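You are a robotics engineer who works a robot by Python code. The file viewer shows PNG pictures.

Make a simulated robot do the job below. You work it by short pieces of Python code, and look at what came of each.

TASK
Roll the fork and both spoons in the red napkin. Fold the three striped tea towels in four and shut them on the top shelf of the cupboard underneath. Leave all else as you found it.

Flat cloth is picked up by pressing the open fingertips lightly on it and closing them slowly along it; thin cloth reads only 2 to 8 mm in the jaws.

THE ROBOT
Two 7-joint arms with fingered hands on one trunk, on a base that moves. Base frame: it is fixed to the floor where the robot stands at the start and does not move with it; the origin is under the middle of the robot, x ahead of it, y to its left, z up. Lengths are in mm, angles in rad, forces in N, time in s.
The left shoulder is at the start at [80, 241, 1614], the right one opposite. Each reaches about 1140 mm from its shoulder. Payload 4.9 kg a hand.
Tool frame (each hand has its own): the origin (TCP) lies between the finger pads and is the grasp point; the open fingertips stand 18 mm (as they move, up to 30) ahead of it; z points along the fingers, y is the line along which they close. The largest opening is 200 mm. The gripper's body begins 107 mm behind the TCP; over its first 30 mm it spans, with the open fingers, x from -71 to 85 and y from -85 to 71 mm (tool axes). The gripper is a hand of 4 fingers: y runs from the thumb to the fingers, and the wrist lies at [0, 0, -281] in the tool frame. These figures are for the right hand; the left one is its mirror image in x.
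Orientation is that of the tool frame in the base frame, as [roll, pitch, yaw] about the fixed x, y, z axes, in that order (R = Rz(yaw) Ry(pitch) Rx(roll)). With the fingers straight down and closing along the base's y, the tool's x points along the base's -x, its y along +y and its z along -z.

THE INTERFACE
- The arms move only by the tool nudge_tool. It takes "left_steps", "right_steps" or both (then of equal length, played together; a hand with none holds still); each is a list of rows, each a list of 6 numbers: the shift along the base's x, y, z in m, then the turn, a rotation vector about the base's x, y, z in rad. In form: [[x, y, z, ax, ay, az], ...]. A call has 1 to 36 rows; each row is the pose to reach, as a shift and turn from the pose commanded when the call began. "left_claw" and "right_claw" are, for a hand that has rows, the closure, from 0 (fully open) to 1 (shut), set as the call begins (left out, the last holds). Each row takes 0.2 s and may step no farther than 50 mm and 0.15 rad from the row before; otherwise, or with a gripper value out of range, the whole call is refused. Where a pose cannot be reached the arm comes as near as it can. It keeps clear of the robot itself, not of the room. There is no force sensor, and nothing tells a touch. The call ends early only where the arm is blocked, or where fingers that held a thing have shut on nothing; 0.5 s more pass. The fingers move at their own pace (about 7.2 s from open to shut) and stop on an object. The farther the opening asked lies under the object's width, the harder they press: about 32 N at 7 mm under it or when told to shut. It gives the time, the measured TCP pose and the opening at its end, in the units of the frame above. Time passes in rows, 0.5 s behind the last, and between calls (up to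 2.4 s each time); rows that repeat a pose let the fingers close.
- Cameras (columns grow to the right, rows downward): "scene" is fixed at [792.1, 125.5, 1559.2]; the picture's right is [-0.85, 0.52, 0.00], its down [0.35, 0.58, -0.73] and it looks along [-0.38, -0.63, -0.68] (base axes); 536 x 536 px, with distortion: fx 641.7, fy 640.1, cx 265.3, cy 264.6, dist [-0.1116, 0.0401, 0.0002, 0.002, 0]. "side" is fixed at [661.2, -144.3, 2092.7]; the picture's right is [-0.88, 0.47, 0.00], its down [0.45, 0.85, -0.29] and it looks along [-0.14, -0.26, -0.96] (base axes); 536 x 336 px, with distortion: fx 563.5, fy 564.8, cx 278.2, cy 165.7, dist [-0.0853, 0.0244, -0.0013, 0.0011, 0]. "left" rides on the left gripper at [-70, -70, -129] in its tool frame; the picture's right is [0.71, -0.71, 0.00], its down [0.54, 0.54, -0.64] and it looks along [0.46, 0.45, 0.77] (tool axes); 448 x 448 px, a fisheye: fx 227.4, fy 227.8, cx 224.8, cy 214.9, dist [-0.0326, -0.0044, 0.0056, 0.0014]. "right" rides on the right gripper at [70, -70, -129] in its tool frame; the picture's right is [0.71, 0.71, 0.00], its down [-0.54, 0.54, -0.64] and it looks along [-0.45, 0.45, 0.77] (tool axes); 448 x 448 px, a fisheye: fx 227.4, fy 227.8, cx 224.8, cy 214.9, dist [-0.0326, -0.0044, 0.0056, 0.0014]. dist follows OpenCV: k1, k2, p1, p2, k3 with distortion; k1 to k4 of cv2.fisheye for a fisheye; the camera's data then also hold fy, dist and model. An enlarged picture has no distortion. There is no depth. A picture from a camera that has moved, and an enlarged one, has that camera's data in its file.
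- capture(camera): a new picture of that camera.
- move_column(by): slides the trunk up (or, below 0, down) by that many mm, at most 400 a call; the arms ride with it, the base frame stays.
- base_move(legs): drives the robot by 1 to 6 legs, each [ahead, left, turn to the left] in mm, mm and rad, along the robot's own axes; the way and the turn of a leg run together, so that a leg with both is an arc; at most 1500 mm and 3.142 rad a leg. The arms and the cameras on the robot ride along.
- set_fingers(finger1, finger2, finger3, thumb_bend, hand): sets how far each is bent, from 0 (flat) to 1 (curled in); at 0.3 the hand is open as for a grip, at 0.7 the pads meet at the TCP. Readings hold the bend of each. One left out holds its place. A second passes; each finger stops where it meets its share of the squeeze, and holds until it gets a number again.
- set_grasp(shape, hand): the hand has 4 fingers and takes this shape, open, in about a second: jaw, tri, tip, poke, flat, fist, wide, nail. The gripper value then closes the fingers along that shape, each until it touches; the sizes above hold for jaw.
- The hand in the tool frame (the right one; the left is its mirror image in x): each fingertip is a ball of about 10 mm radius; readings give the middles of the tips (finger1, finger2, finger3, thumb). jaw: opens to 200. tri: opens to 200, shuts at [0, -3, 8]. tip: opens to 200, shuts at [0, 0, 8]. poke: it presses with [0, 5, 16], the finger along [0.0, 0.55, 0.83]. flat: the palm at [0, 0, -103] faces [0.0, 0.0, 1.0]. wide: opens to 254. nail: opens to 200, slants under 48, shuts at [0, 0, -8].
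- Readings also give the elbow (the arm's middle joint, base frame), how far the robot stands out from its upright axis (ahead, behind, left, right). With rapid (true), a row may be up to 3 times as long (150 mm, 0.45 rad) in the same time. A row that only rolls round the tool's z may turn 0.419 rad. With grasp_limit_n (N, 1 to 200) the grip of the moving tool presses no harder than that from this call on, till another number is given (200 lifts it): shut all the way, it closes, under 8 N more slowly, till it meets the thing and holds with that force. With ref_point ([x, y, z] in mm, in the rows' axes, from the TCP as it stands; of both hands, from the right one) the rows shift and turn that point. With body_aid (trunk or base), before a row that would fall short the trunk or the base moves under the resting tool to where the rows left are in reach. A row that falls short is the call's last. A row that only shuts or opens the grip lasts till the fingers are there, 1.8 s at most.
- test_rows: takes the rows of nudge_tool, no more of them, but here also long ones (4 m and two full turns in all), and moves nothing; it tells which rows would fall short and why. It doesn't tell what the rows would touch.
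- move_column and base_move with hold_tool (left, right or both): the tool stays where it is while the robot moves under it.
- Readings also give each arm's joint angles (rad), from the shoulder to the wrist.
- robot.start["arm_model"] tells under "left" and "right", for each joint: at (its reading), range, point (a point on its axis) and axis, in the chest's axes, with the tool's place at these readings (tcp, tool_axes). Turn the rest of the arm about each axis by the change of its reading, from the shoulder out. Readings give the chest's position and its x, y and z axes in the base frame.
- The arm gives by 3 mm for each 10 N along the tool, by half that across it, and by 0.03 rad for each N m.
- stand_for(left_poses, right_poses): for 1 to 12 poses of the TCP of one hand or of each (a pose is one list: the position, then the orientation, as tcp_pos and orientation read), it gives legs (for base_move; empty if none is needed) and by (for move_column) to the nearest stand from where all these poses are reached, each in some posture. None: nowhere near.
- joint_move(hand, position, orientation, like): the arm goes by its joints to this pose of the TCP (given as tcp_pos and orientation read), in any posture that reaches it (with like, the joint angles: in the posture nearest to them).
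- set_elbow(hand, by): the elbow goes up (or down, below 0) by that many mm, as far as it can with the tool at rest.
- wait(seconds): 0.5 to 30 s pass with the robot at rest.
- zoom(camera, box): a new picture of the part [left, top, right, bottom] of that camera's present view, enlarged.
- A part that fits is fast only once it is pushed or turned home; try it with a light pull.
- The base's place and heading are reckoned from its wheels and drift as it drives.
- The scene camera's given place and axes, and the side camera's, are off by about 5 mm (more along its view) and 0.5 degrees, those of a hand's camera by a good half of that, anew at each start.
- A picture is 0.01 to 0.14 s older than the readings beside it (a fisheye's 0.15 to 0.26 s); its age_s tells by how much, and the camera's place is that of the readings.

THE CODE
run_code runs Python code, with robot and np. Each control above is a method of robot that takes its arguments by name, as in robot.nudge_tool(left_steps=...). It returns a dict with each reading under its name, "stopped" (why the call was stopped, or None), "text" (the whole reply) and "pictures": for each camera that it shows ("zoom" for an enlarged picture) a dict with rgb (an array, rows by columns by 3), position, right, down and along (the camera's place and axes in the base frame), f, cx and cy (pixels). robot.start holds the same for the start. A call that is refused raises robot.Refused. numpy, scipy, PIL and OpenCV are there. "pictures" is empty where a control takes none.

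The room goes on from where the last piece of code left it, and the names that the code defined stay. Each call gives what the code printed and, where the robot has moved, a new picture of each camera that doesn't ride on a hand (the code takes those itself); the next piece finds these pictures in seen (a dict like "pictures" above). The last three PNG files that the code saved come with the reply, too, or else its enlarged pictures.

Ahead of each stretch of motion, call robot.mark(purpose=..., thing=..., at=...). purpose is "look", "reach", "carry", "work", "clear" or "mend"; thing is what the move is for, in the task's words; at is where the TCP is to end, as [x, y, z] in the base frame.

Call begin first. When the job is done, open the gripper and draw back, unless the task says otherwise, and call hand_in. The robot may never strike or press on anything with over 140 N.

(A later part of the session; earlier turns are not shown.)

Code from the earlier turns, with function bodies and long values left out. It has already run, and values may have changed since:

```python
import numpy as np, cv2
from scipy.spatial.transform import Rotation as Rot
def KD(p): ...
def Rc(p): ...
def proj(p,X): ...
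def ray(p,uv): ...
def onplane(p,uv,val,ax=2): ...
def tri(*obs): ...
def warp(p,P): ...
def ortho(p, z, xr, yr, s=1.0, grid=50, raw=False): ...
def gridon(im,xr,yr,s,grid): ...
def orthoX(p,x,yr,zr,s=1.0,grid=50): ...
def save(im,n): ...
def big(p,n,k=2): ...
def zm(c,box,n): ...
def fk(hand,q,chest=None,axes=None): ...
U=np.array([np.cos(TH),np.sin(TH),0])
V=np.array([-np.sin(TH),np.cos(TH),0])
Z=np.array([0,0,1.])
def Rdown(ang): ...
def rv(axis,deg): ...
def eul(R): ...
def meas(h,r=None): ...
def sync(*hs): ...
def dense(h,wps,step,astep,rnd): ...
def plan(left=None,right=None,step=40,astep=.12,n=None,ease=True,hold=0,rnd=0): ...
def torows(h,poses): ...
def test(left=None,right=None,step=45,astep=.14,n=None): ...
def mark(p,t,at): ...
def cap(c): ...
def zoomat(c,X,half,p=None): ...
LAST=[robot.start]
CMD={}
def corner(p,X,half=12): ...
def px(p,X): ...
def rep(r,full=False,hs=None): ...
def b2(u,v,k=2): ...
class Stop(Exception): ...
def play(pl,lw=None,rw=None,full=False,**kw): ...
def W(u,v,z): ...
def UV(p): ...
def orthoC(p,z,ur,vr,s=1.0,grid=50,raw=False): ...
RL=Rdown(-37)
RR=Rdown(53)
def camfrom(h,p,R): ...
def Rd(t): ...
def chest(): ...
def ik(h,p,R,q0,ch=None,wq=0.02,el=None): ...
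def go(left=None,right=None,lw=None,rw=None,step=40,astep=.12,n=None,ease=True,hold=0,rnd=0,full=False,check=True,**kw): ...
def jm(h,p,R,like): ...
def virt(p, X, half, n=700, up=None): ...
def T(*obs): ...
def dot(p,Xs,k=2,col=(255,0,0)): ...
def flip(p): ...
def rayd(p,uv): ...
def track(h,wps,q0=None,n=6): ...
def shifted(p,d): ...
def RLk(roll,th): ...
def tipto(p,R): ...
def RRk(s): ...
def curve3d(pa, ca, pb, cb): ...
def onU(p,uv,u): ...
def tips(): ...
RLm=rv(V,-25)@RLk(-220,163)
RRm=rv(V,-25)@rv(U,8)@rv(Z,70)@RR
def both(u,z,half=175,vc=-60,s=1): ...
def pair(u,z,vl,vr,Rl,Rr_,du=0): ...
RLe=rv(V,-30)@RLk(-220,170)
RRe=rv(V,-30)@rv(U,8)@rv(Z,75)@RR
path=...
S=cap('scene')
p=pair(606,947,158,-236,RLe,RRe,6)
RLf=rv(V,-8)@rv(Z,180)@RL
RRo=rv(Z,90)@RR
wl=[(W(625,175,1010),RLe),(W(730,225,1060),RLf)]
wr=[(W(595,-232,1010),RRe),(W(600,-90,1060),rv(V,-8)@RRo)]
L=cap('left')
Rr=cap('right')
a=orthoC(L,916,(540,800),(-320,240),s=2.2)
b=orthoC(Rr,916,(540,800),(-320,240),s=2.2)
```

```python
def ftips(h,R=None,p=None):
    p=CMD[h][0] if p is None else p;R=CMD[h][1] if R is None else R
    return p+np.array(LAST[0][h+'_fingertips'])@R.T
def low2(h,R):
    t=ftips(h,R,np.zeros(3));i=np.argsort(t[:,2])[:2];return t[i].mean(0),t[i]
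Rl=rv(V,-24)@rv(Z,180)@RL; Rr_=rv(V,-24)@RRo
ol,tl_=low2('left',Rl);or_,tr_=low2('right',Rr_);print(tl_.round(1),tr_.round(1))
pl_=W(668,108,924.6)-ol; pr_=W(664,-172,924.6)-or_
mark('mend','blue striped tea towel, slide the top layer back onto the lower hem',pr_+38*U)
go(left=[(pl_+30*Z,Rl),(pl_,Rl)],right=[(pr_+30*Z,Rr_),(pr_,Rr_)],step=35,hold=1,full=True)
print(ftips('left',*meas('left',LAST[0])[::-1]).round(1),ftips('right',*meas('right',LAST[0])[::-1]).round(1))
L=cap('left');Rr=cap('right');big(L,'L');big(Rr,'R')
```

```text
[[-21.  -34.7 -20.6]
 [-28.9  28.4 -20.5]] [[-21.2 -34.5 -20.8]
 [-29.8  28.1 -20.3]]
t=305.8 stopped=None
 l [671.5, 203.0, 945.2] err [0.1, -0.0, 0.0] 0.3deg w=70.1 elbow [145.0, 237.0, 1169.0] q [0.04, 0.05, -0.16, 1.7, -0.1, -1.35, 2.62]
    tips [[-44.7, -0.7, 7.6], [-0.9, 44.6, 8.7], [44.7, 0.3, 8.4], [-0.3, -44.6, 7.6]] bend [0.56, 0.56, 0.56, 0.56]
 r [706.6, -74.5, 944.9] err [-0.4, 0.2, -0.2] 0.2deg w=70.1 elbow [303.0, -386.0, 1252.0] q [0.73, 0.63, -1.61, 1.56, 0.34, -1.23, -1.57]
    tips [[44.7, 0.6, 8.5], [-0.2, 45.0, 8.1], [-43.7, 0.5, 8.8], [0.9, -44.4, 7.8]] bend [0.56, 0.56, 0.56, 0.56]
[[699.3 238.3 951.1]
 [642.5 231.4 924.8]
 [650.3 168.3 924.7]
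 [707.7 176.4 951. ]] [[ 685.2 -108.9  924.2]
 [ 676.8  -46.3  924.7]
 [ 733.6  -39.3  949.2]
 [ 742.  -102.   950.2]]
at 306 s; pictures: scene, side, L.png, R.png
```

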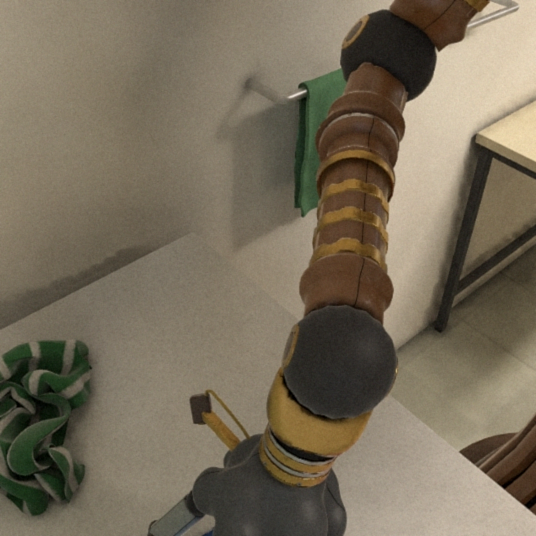

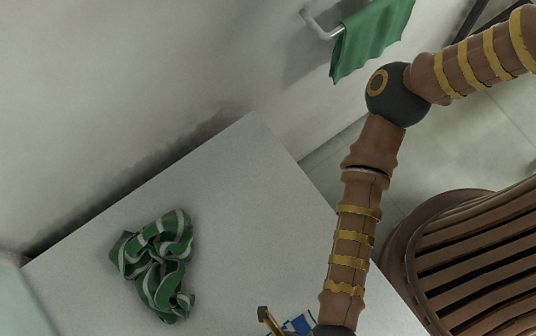

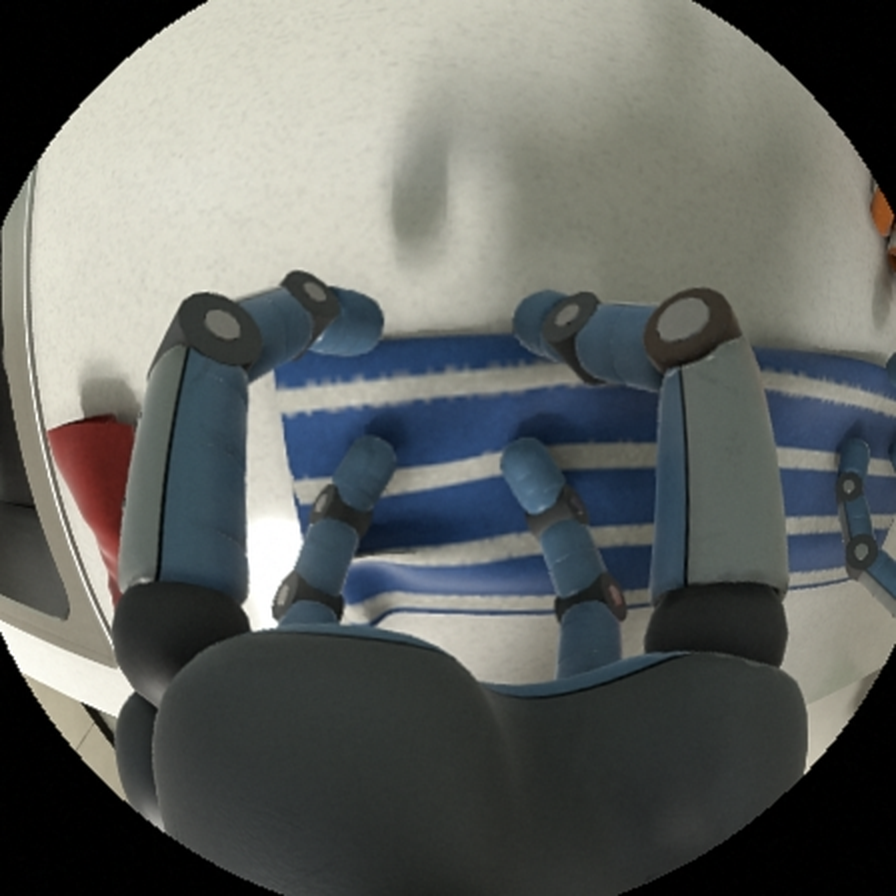

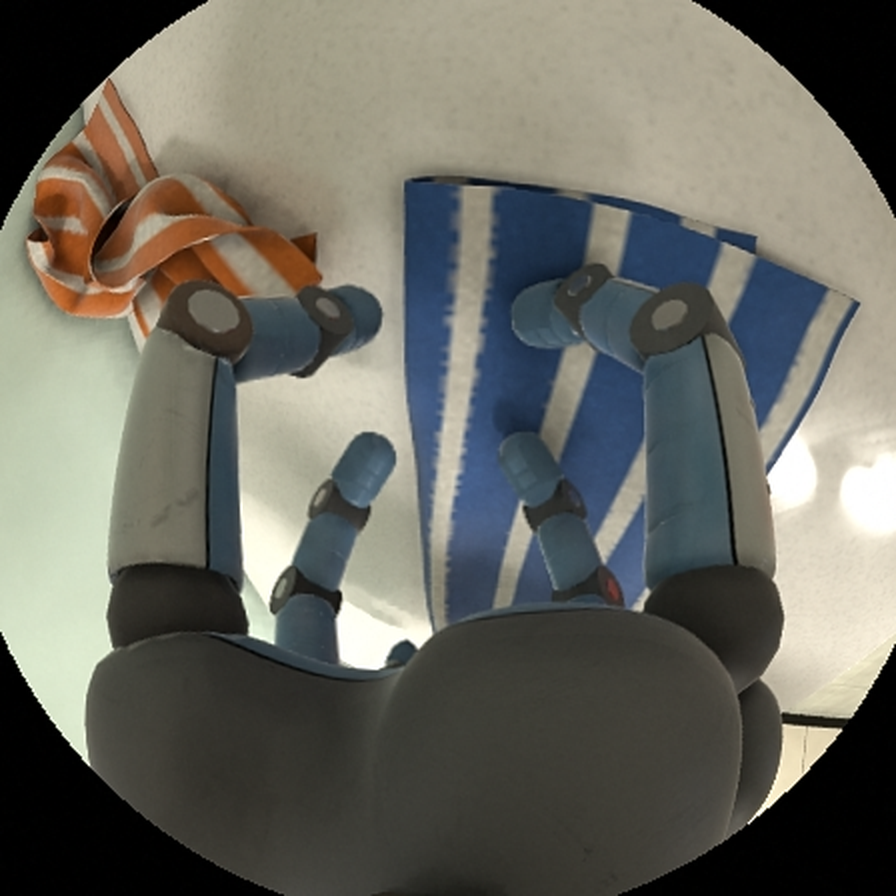

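```python
R0=Rr;L0=L
go(left=[(pl_-0.6*Z+2*U,Rl),(pl_-0.6*Z+14*U,Rl)],right=[(pr_-0.6*Z+2*U,Rr_),(pr_-0.6*Z+17*U,Rr_)],n=4,full=True)
L=cap('left');Rr=cap('right')
a=orthoC(R0,914,(540,790),(-290,-120),s=3.5);b=orthoC(Rr,914,(540,790),(-290,-120),s=3.5)
c=orthoC(L0,914,(540,790),(40,210),s=3.5);d=orthoC(L,914,(540,790),(40,210),s=3.5)
save(np.hstack([a,b]),'o');save(np.hstack([c,d]),'o2')
```

```text
t=306.9 stopped=None
 l [685.5, 205.1, 944.5] err [0.2, 0.1, -0.1] 0.3deg w=70.1 elbow [159.0, 238.0, 1171.0] q [0.04, 0.09, -0.15, 1.67, -0.09, -1.35, 2.62]
    tips [[-44.7, -0.7, 7.6], [-0.9, 44.6, 8.7], [44.7, 0.3, 8.4], [-0.3, -44.6, 7.6]] bend [0.56, 0.56, 0.56, 0.56]
 r [723.7, -72.5, 944.7] err [-0.1, -0.1, 0.2] 0.2deg w=70.1 elbow [317.0, -380.0, 1258.0] q [0.68, 0.65, -1.57, 1.51, 0.36, -1.21, -1.58]
    tips [[44.7, 0.6, 8.5], [-0.2, 45.0, 8.1], [-43.7, 0.5, 8.8], [0.9, -44.4, 7.8]] bend [0.56, 0.56, 0.56, 0.56]
at 307 s; pictures: scene, side, o.png, o2.png
```

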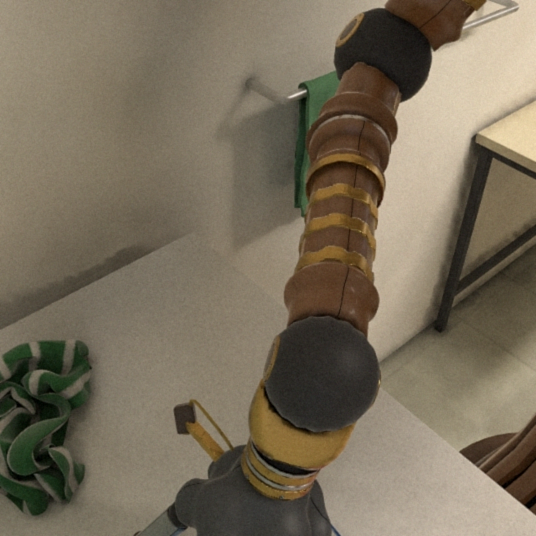

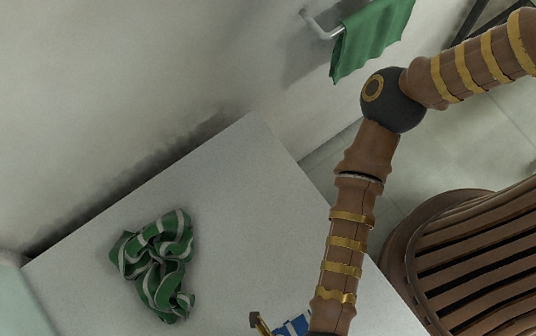

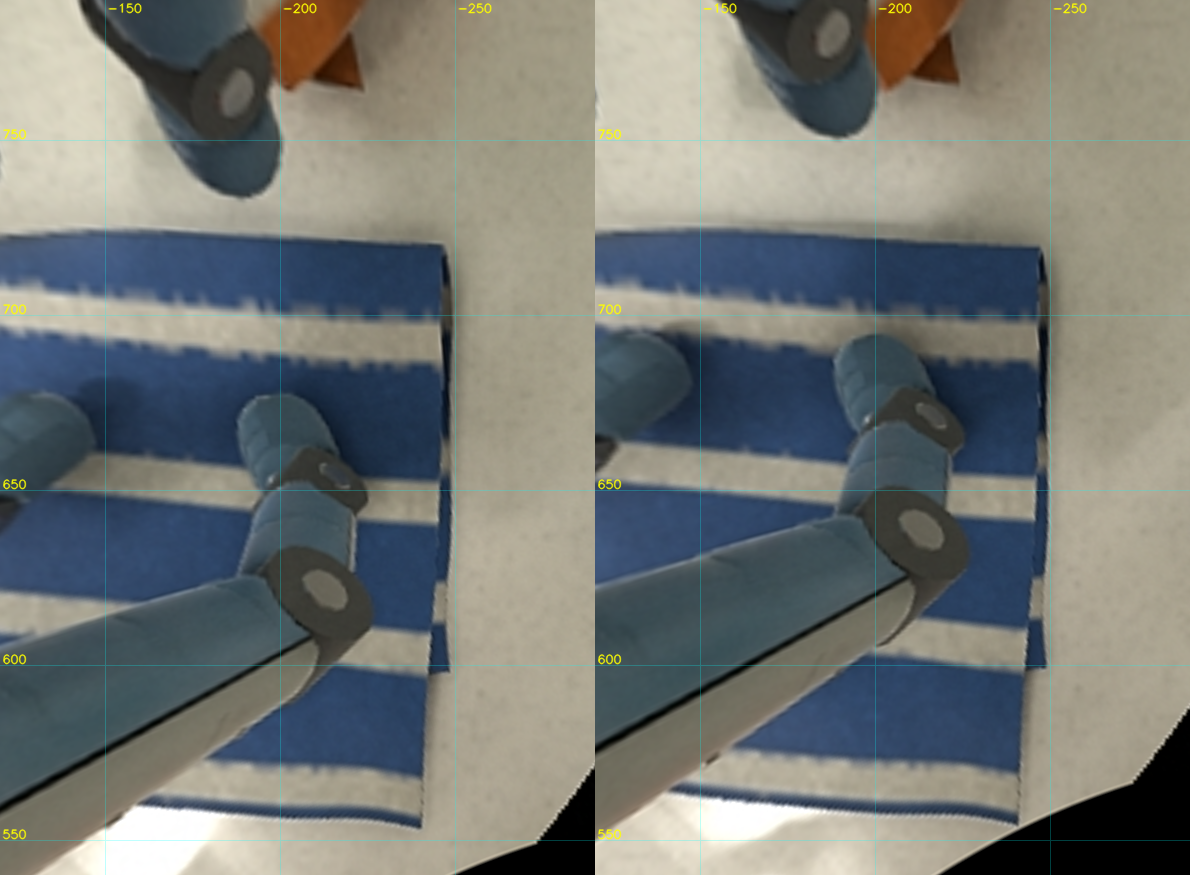

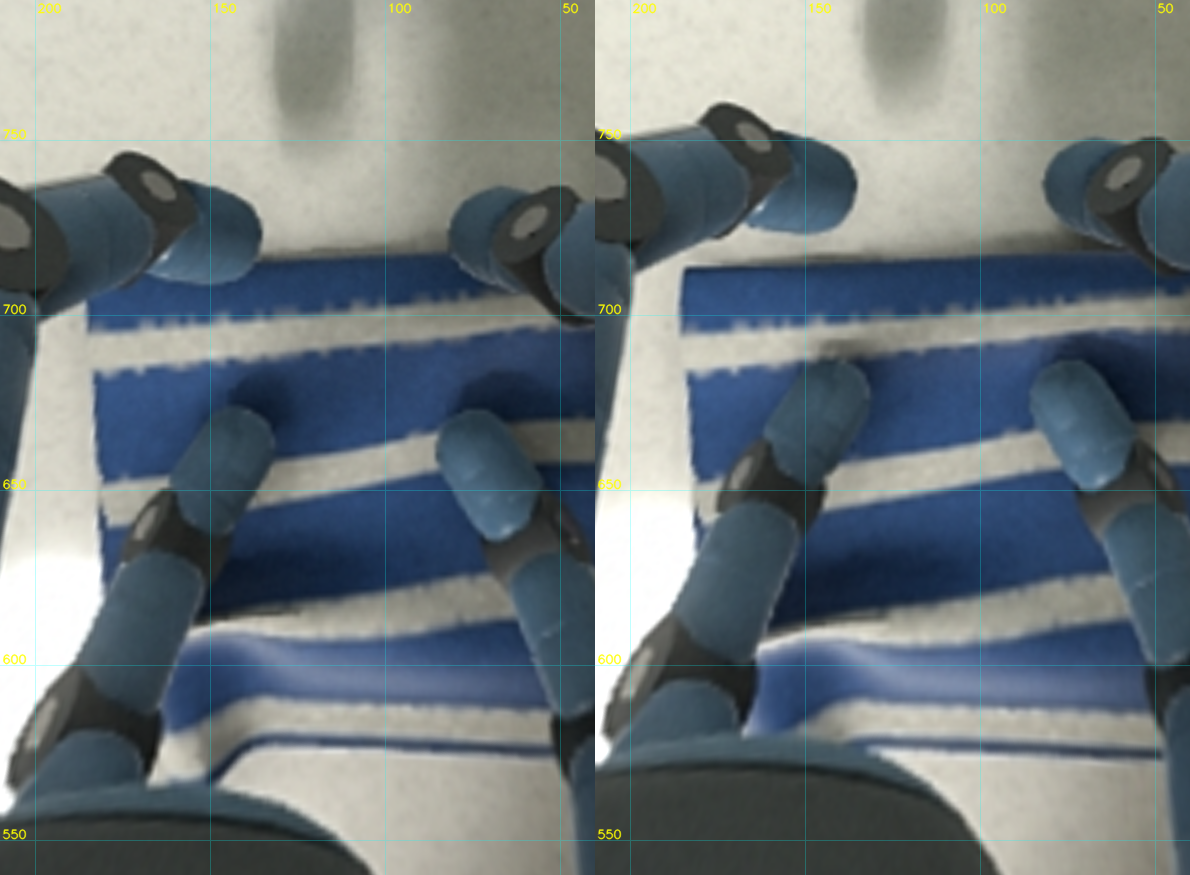

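```python
R0=Rr;L0=L
pl2=pl_-2.4*Z-6*U;pr2=pr_-2.4*Z-4*U
go(left=[(pl2+2*Z,Rl),(pl2,Rl)],right=[(pr2+2*Z,Rr_),(pr2,Rr_)],n=3,ease=False,check=False)
go(left=[(pl2+16*U,Rl)],right=[(pr2+20*U,Rr_)],n=4,full=True)
L=cap('left');Rr=cap('right')
b=orthoC(Rr,913,(540,790),(-290,-120),s=3.5);d=orthoC(L,913,(540,790),(40,210),s=3.5)
save(np.hstack([d,b]),'o')
```

```text
t=307.8 stopped=None
 l [666.0, 201.8, 943.4] err [0.5, -0.4, 0.6] 0.3deg w=70.1 elbow [140.0, 237.0, 1168.0] q [0.04, 0.04, -0.16, 1.71, -0.1, -1.35, 2.62]
 r [702.6, -74.8, 943.2] err [-0.4, 0.5, 0.5] 0.1deg w=70.1 elbow [300.0, -387.0, 1250.0] q [0.74, 0.63, -1.62, 1.56, 0.33, -1.23, -1.58]
t=309.1 stopped=None
 l [681.6, 204.4, 942.9] err [0.2, -0.0, 0.1] 0.4deg w=70.3 elbow [155.0, 237.0, 1170.0] q [0.04, 0.08, -0.15, 1.67, -0.09, -1.35, 2.62]
    tips [[-44.7, -0.7, 7.6], [0.0, 43.9, 8.3], [44.7, 0.3, 8.4], [-0.3, -44.6, 7.6]] bend [0.56, 0.56, 0.56, 0.56]
 r [722.1, -72.3, 942.9] err [-0.7, 0.2, 0.2] 0.2deg w=70.1 elbow [316.0, -380.0, 1257.0] q [0.68, 0.65, -1.57, 1.51, 0.36, -1.21, -1.58]
    tips [[44.7, 0.6, 8.5], [-0.2, 45.0, 8.1], [-43.7, 0.5, 8.8], [0.9, -44.4, 7.8]] bend [0.56, 0.56, 0.56, 0.56]
at 309 s; pictures: scene, side, o.png
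```

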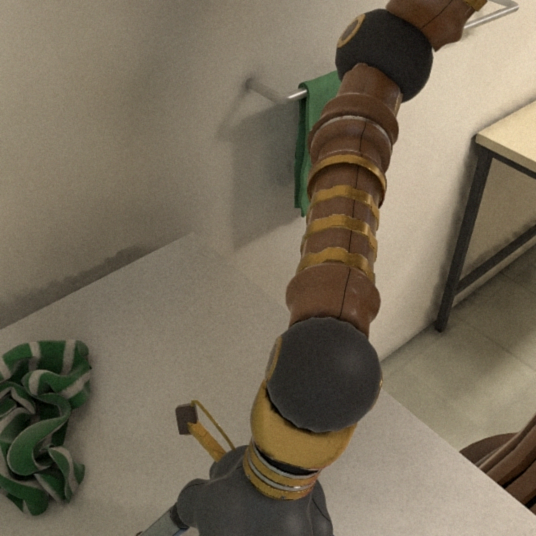

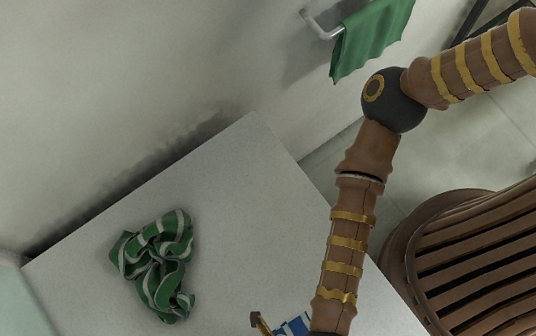

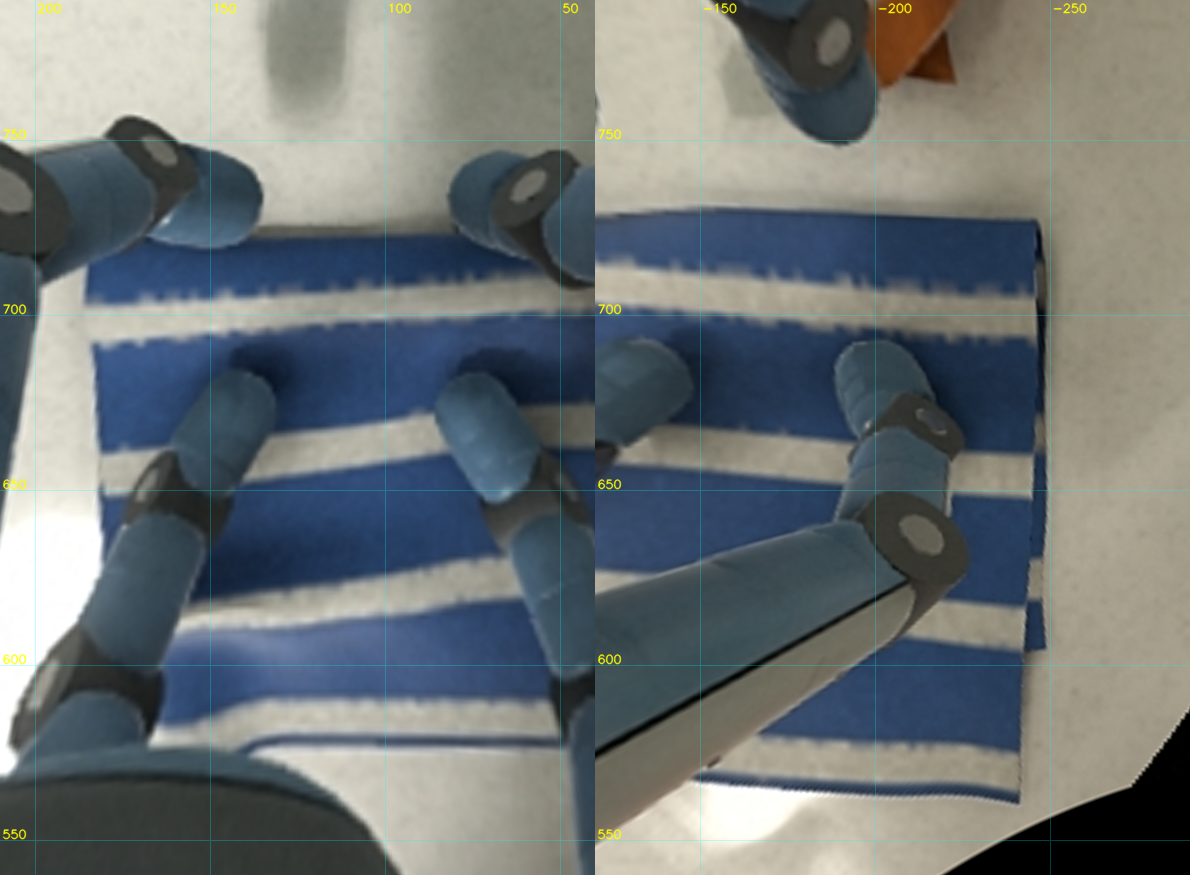

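```python
RLv=rv(Z,180)@RL; RRv=RRo
mark('mend','blue striped tea towel, take the top corners to lay them anew',W(560,-222,929))
go(left=[(CMD['left'][0]+25*Z,Rl),(W(575,165,985),RLv)],right=[(CMD['right'][0]+25*Z,Rr_),(W(560,-222,975),RRv)],lw=66,rw=66,rnd=1,hold=1)
L=cap('left');Rr=cap('right')
b=orthoC(Rr,913,(500,700),(-300,-130),s=3.5);d=orthoC(L,913,(500,700),(70,240),s=3.5)
save(np.hstack([d,b]),'o')
big(robot.zoom(camera='left',box=[165,110,285,230])['pictures']['zoom'],'zl')
```

```text
t=310.8 stopped=None
 l [547.3, 243.4, 984.9] err [0.9, -0.0, -0.1] 0.2deg w=65.7 elbow [139.0, 243.0, 1168.0] q [0.09, 0.04, -0.09, 1.87, 0.0, -1.91, 2.49]
 r [584.9, -141.8, 975.4] err [-0.5, 0.1, 0.4] 0.3deg w=65.3 elbow [280.0, -429.0, 1258.0] q [0.9, 0.66, -1.65, 1.73, 0.65, -1.65, -1.67]
at 311 s; pictures: scene, side, o.png, zl.png
```

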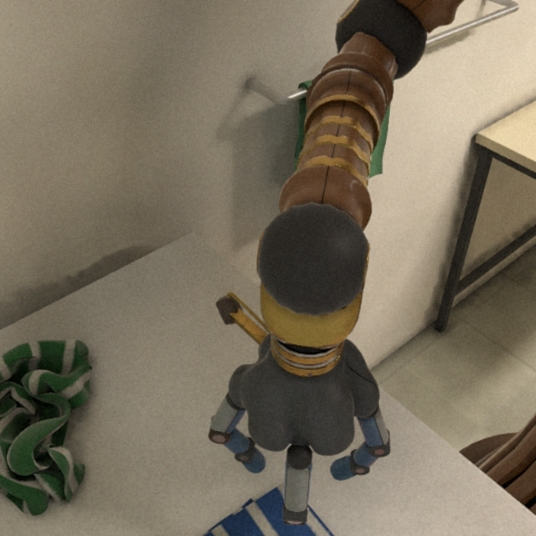

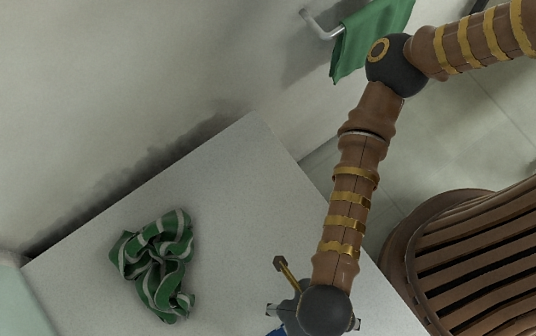

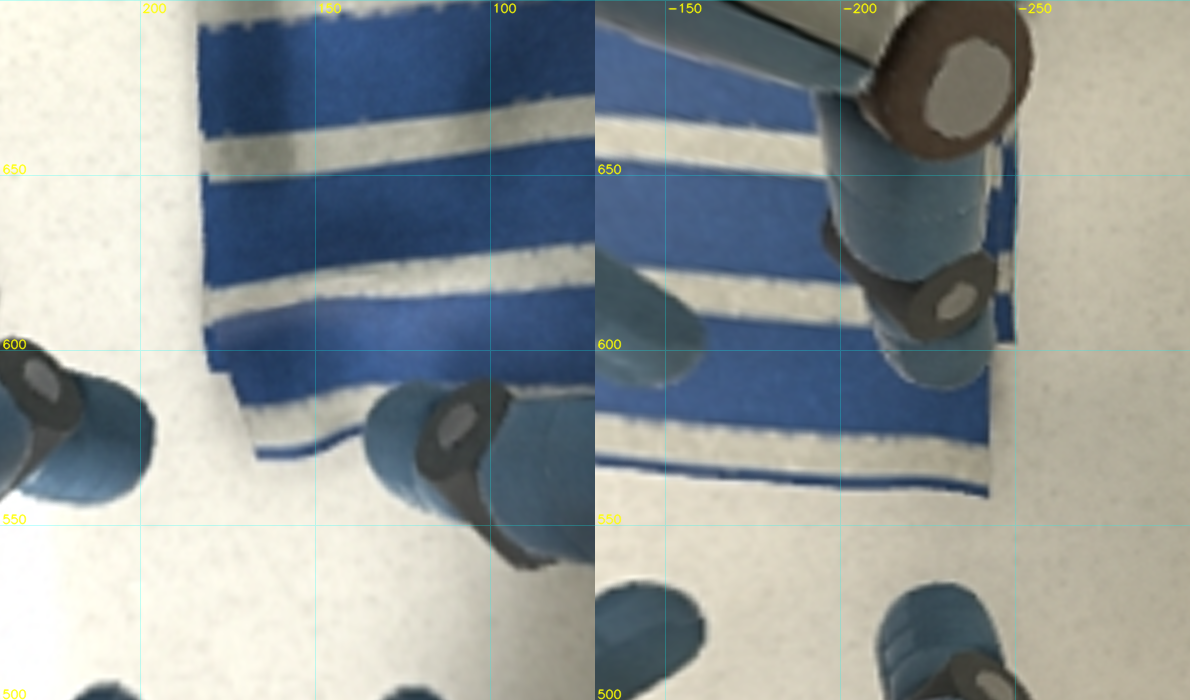

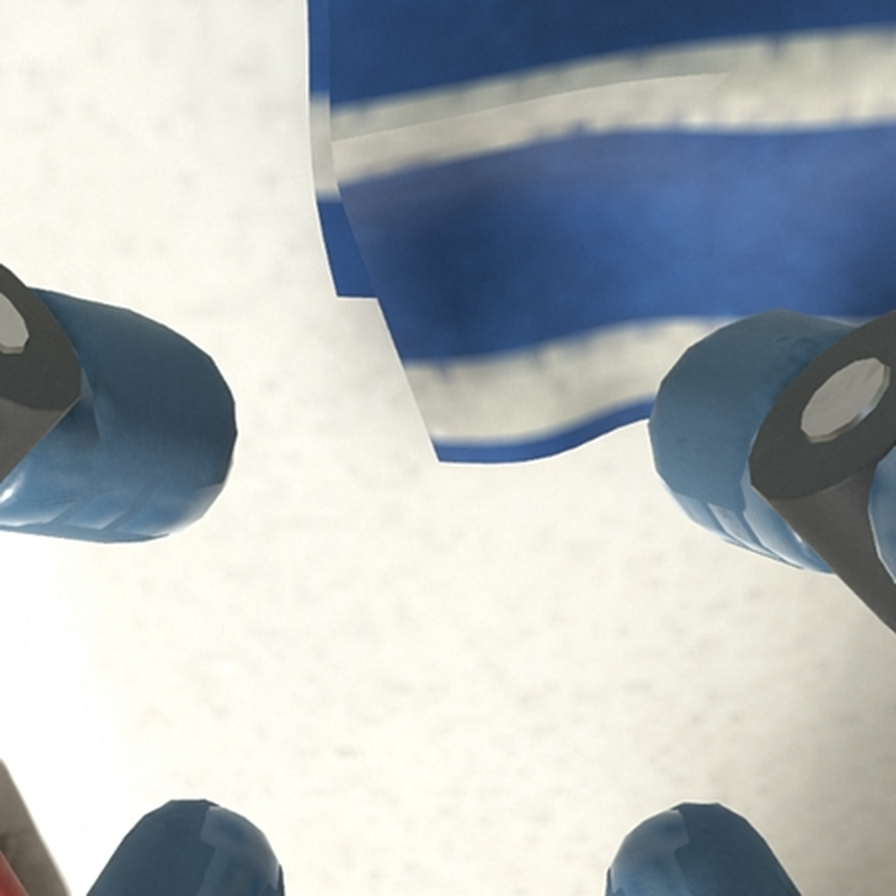

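```python
cl=W(557,163,928.5);cr=W(552,-225,928.4)
go(left=[(cl+12*Z,RLv),(cl,RLv)],right=[(cr+12*Z,RRv),(cr,RRv)],step=20)
go(left=[(cl+23*U-23*V,RLv)],right=[(cr+23*U+23*V,RRv)],lw=0,rw=0,n=12,ease=False,hold=3,grasp_limit_n=4,full=True)
go(left=[(CMD['left'][0]+28*Z+8*U+8*V,RLv)],right=[(CMD['right'][0]+28*Z+10*U-8*V,RRv)],lw=0,rw=0,n=4,grasp_limit_n=15,full=True)
L=cap('left');Rr=cap('right');big(L,'L');big(Rr,'R')
```

```text
t=312.2 stopped=None
 l [530.2, 238.5, 929.8] err [1.3, -0.4, 1.3] 0.1deg w=66.1 elbow [114.0, 240.0, 1166.0] q [0.09, -0.02, -0.09, 1.8, -0.0, -1.78, 2.5]
 r [577.5, -145.7, 929.2] err [-0.4, 0.3, 0.8] 0.2deg w=65.3 elbow [268.0, -423.0, 1248.0] q [0.93, 0.63, -1.7, 1.66, 0.62, -1.56, -1.7]
t=315.5 stopped=None
 l [555.4, 219.3, 932.7] err [0.5, -0.1, 4.2] 0.3deg w=0.0 elbow [142.0, 240.0, 1168.0] q [0.06, 0.05, -0.11, 1.74, 0.0, -1.78, 2.55]
    tips [[-15.6, 0.7, 10.4], [-1.8, 8.7, 12.5], [10.1, -0.3, 9.6], [-0.3, -12.0, 8.8]] bend [0.67, 0.68, 0.69, 0.7]
 r [597.1, -121.1, 931.9] err [-0.4, -1.1, 3.5] 0.3deg w=0.0 elbow [294.0, -403.0, 1253.0] q [0.8, 0.64, -1.62, 1.59, 0.63, -1.56, -1.68]
    tips [[13.5, 1.5, 10.5], [-0.9, 12.5, 11.5], [-16.7, 1.7, 10.9], [0.1, -7.1, 12.2]] bend [0.67, 0.67, 0.66, 0.72]
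t=316.8 stopped=None
 l [563.2, 228.5, 956.6] err [1.5, 0.1, 0.1] 0.1deg w=0.0 elbow [150.0, 242.0, 1170.0] q [0.07, 0.06, -0.1, 1.78, 0.0, -1.84, 2.53]
    tips [[-13.9, 2.1, 10.6], [-1.8, 8.7, 12.5], [10.3, 0.2, 10.1], [0.2, -11.2, 9.3]] bend [0.68, 0.68, 0.69, 0.7]
 r [608.7, -126.3, 956.4] err [0.2, 0.2, 0.0] 0.2deg w=0.0 elbow [302.0, -410.0, 1261.0] q [0.8, 0.67, -1.59, 1.62, 0.66, -1.6, -1.68]
    tips [[10.9, 4.1, 9.1], [-1.0, 12.7, 9.7], [-16.4, 3.1, 9.9], [0.2, -5.1, 11.1]] bend [0.69, 0.68, 0.67, 0.7]
at 317 s; pictures: scene, side, L.png, R.png
```

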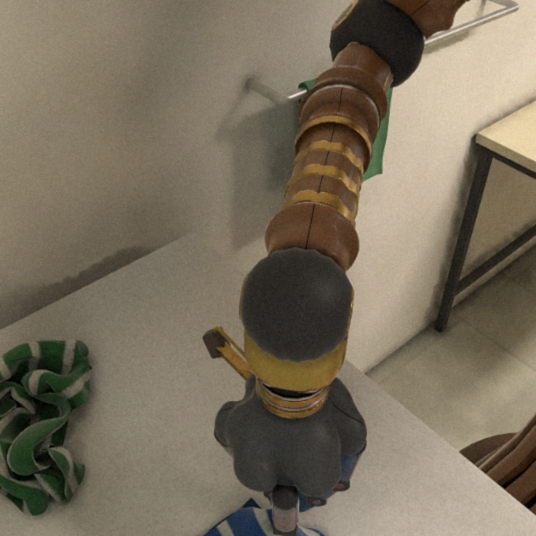

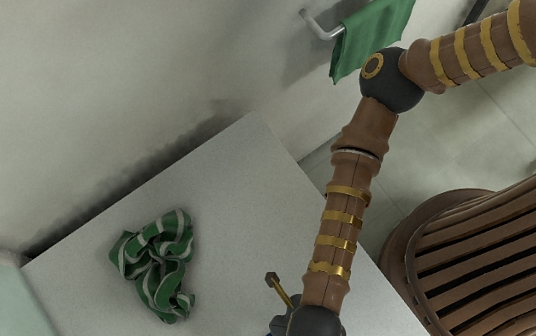

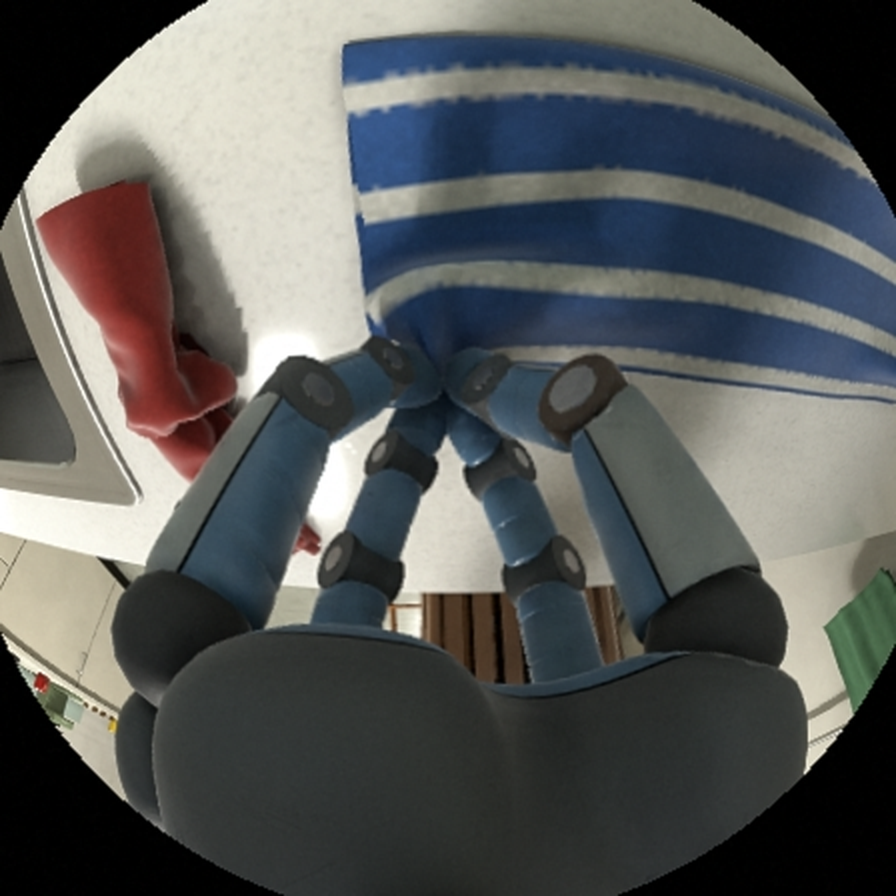

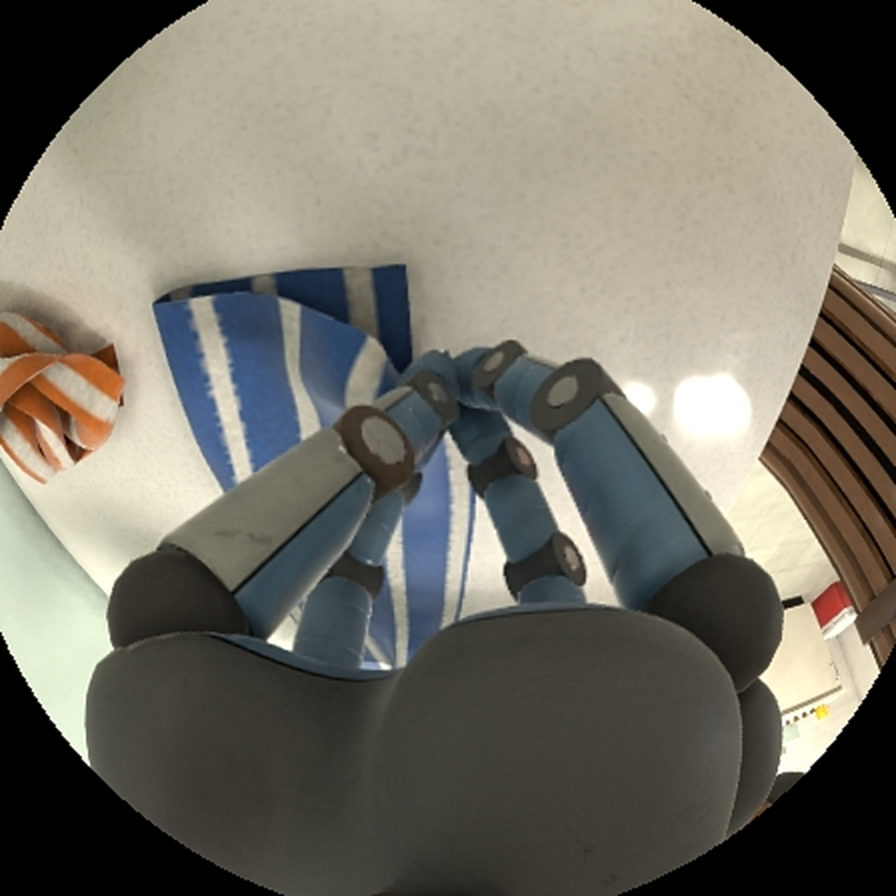

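```python
RLp=rv(V,-12)@RLv;RRp=rv(V,-12)@RRv
def pr(ul,ur,h,vl=152,vr=-209,Rl=RLp,Rr_=RRp): return (W(ul,vl,929+h),Rl),(W(ur,vr,929+h),Rr_)
path=[pr(640,642,70),pr(705,712,108),pr(742,752,112),pr(700,718,105),pr(650,670,60),pr(618,640,28),pr(603,625,9)]
mark('mend','blue striped tea towel, lay the top layer hem on hem',path[-1][1][0])
go(left=[p[0] for p in path],right=[p[1] for p in path],step=25,rnd=1,hold=1)
L=cap('left');Rr=cap('right')
b=orthoC(Rr,913,(560,790),(-290,-20),s=2.5);d=orthoC(L,913,(560,790),(-50,220),s=2.5)
save(np.hstack([d,b]),'o');big(L,'L');big(Rr,'R')
```

```text
t=320.6 stopped=None
 l [576.5, 233.9, 938.3] err [0.5, -0.5, 0.3] 0.0deg w=0.0 elbow [103.0, 238.0, 1165.0] q [0.1, -0.04, -0.13, 1.83, -0.04, -1.58, 2.52]
 r [648.0, -120.0, 938.7] err [-0.0, -0.0, 0.7] 0.3deg w=0.0 elbow [285.0, -411.0, 1252.0] q [0.85, 0.64, -1.65, 1.62, 0.5, -1.4, -1.68]
at 321 s; pictures: scene, side, o.png, L.png, R.png
```

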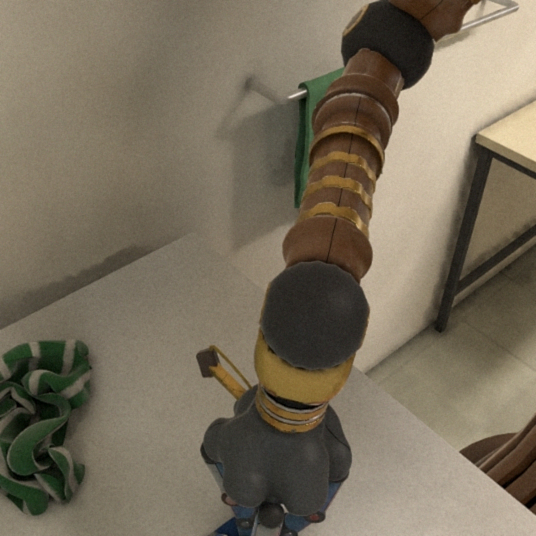

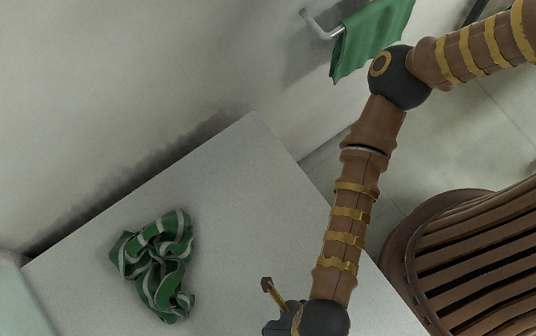

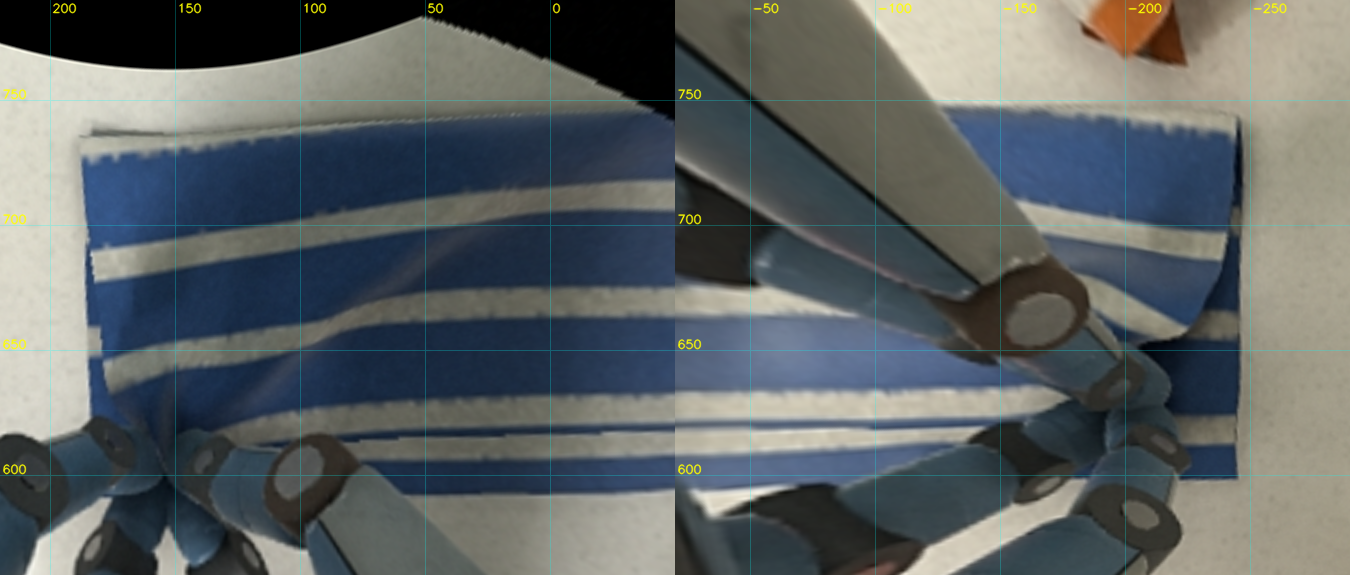

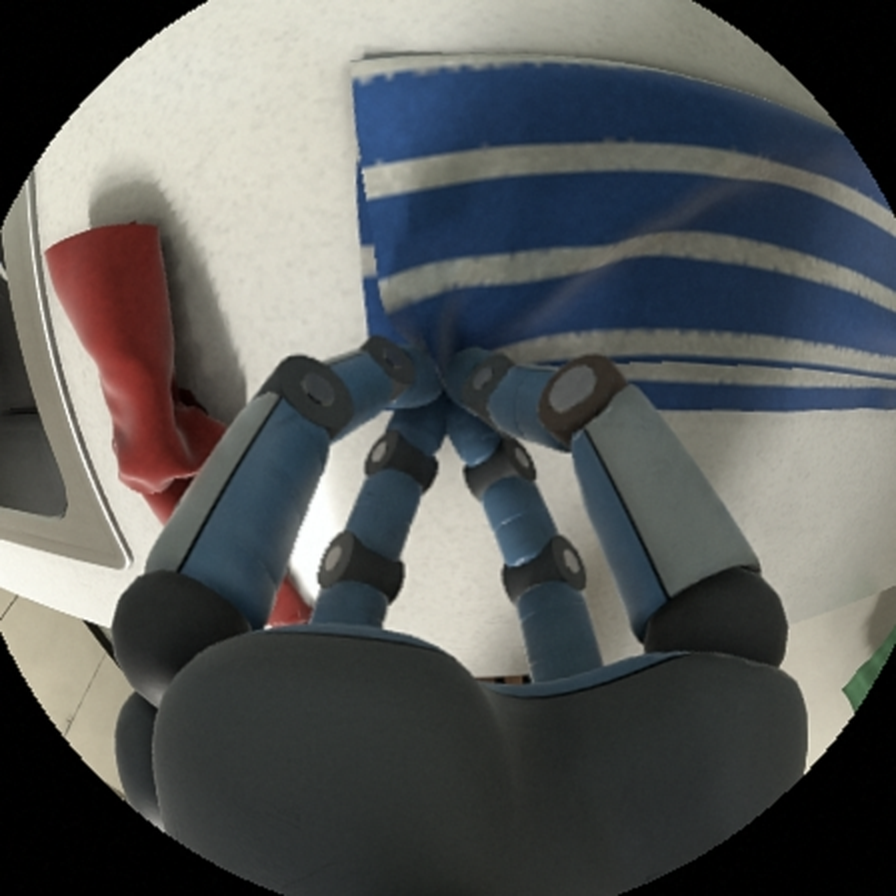

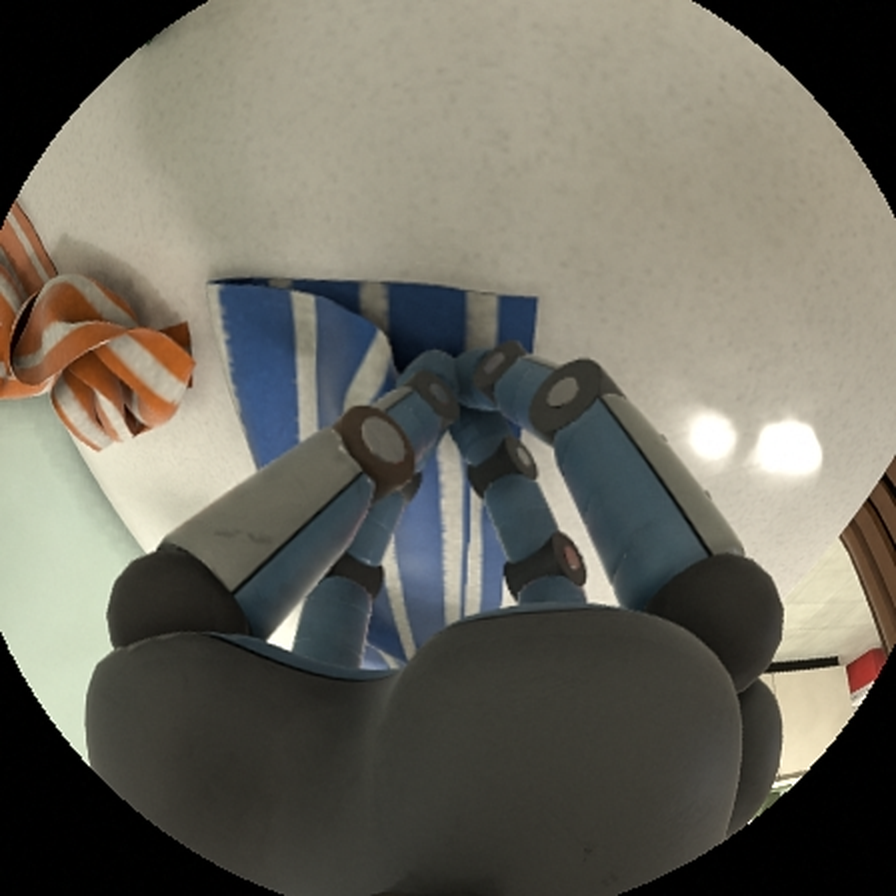

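```python
p=pr(595,614,7,155,-213)
go(left=[p[0]],right=[p[1]],n=3)
mark('clear','blue striped tea towel, let go of the first fold',W(600,-90,1060))
p=pr(595,614,12,155,-213)
go(left=[p[0]],right=[p[1]],lw=60,rw=60,n=6,grasp_limit_n=30)
wl=[(W(598,160,1000),RLp),(W(730,215,1060),RLf)];wr=[(W(614,-213,1000),RRp),(W(620,-60,1060),rv(V,-5)@RRo)]
mark('reach','blue striped tea towel, left end for the second fold',W(612,160,930))
go(left=wl,right=wr,lw=66,rw=72,rnd=1,hold=1)
L=cap('left');Rr=cap('right')
a=orthoC(L,913,(540,800),(-320,240),s=2.2);b=orthoC(Rr,913,(540,800),(-320,240),s=2.2)
save(np.vstack([a,b]),'o');big(Rr,'R')
```

```text
t=321.4 stopped=None
 l [568.6, 236.3, 936.8] err [1.0, 0.0, 0.8] 0.0deg w=0.0 elbow [95.0, 237.0, 1165.0] q [0.1, -0.06, -0.12, 1.85, -0.04, -1.58, 2.51]
 r [637.6, -125.1, 936.7] err [-0.1, 0.4, 0.7] 0.3deg w=0.0 elbow [274.0, -416.0, 1249.0] q [0.89, 0.62, -1.68, 1.64, 0.49, -1.4, -1.68]
t=323.6 stopped=None
 l [568.7, 236.2, 941.0] err [1.1, -0.1, 0.0] 0.0deg w=59.8 elbow [95.0, 237.0, 1165.0] q [0.1, -0.06, -0.12, 1.86, -0.04, -1.59, 2.51]
 r [637.6, -125.7, 940.6] err [-0.1, -0.2, -0.4] 0.3deg w=60.7 elbow [275.0, -417.0, 1249.0] q [0.89, 0.63, -1.68, 1.65, 0.49, -1.41, -1.68]
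t=326.4 stopped=None
 l [693.1, 314.8, 1059.9] err [0.1, 0.3, -0.1] 0.2deg w=65.3 elbow [259.0, 268.0, 1203.0] q [0.16, 0.32, -0.05, 1.69, 0.02, -1.87, 2.39]
 r [622.5, 27.7, 1060.3] err [0.2, 0.8, 0.3] 0.2deg w=71.8 elbow [377.0, -326.0, 1288.0] q [0.41, 0.74, -1.38, 1.68, 0.66, -1.72, -1.42]
at 326 s; pictures: scene, side, o.png, R.png
```

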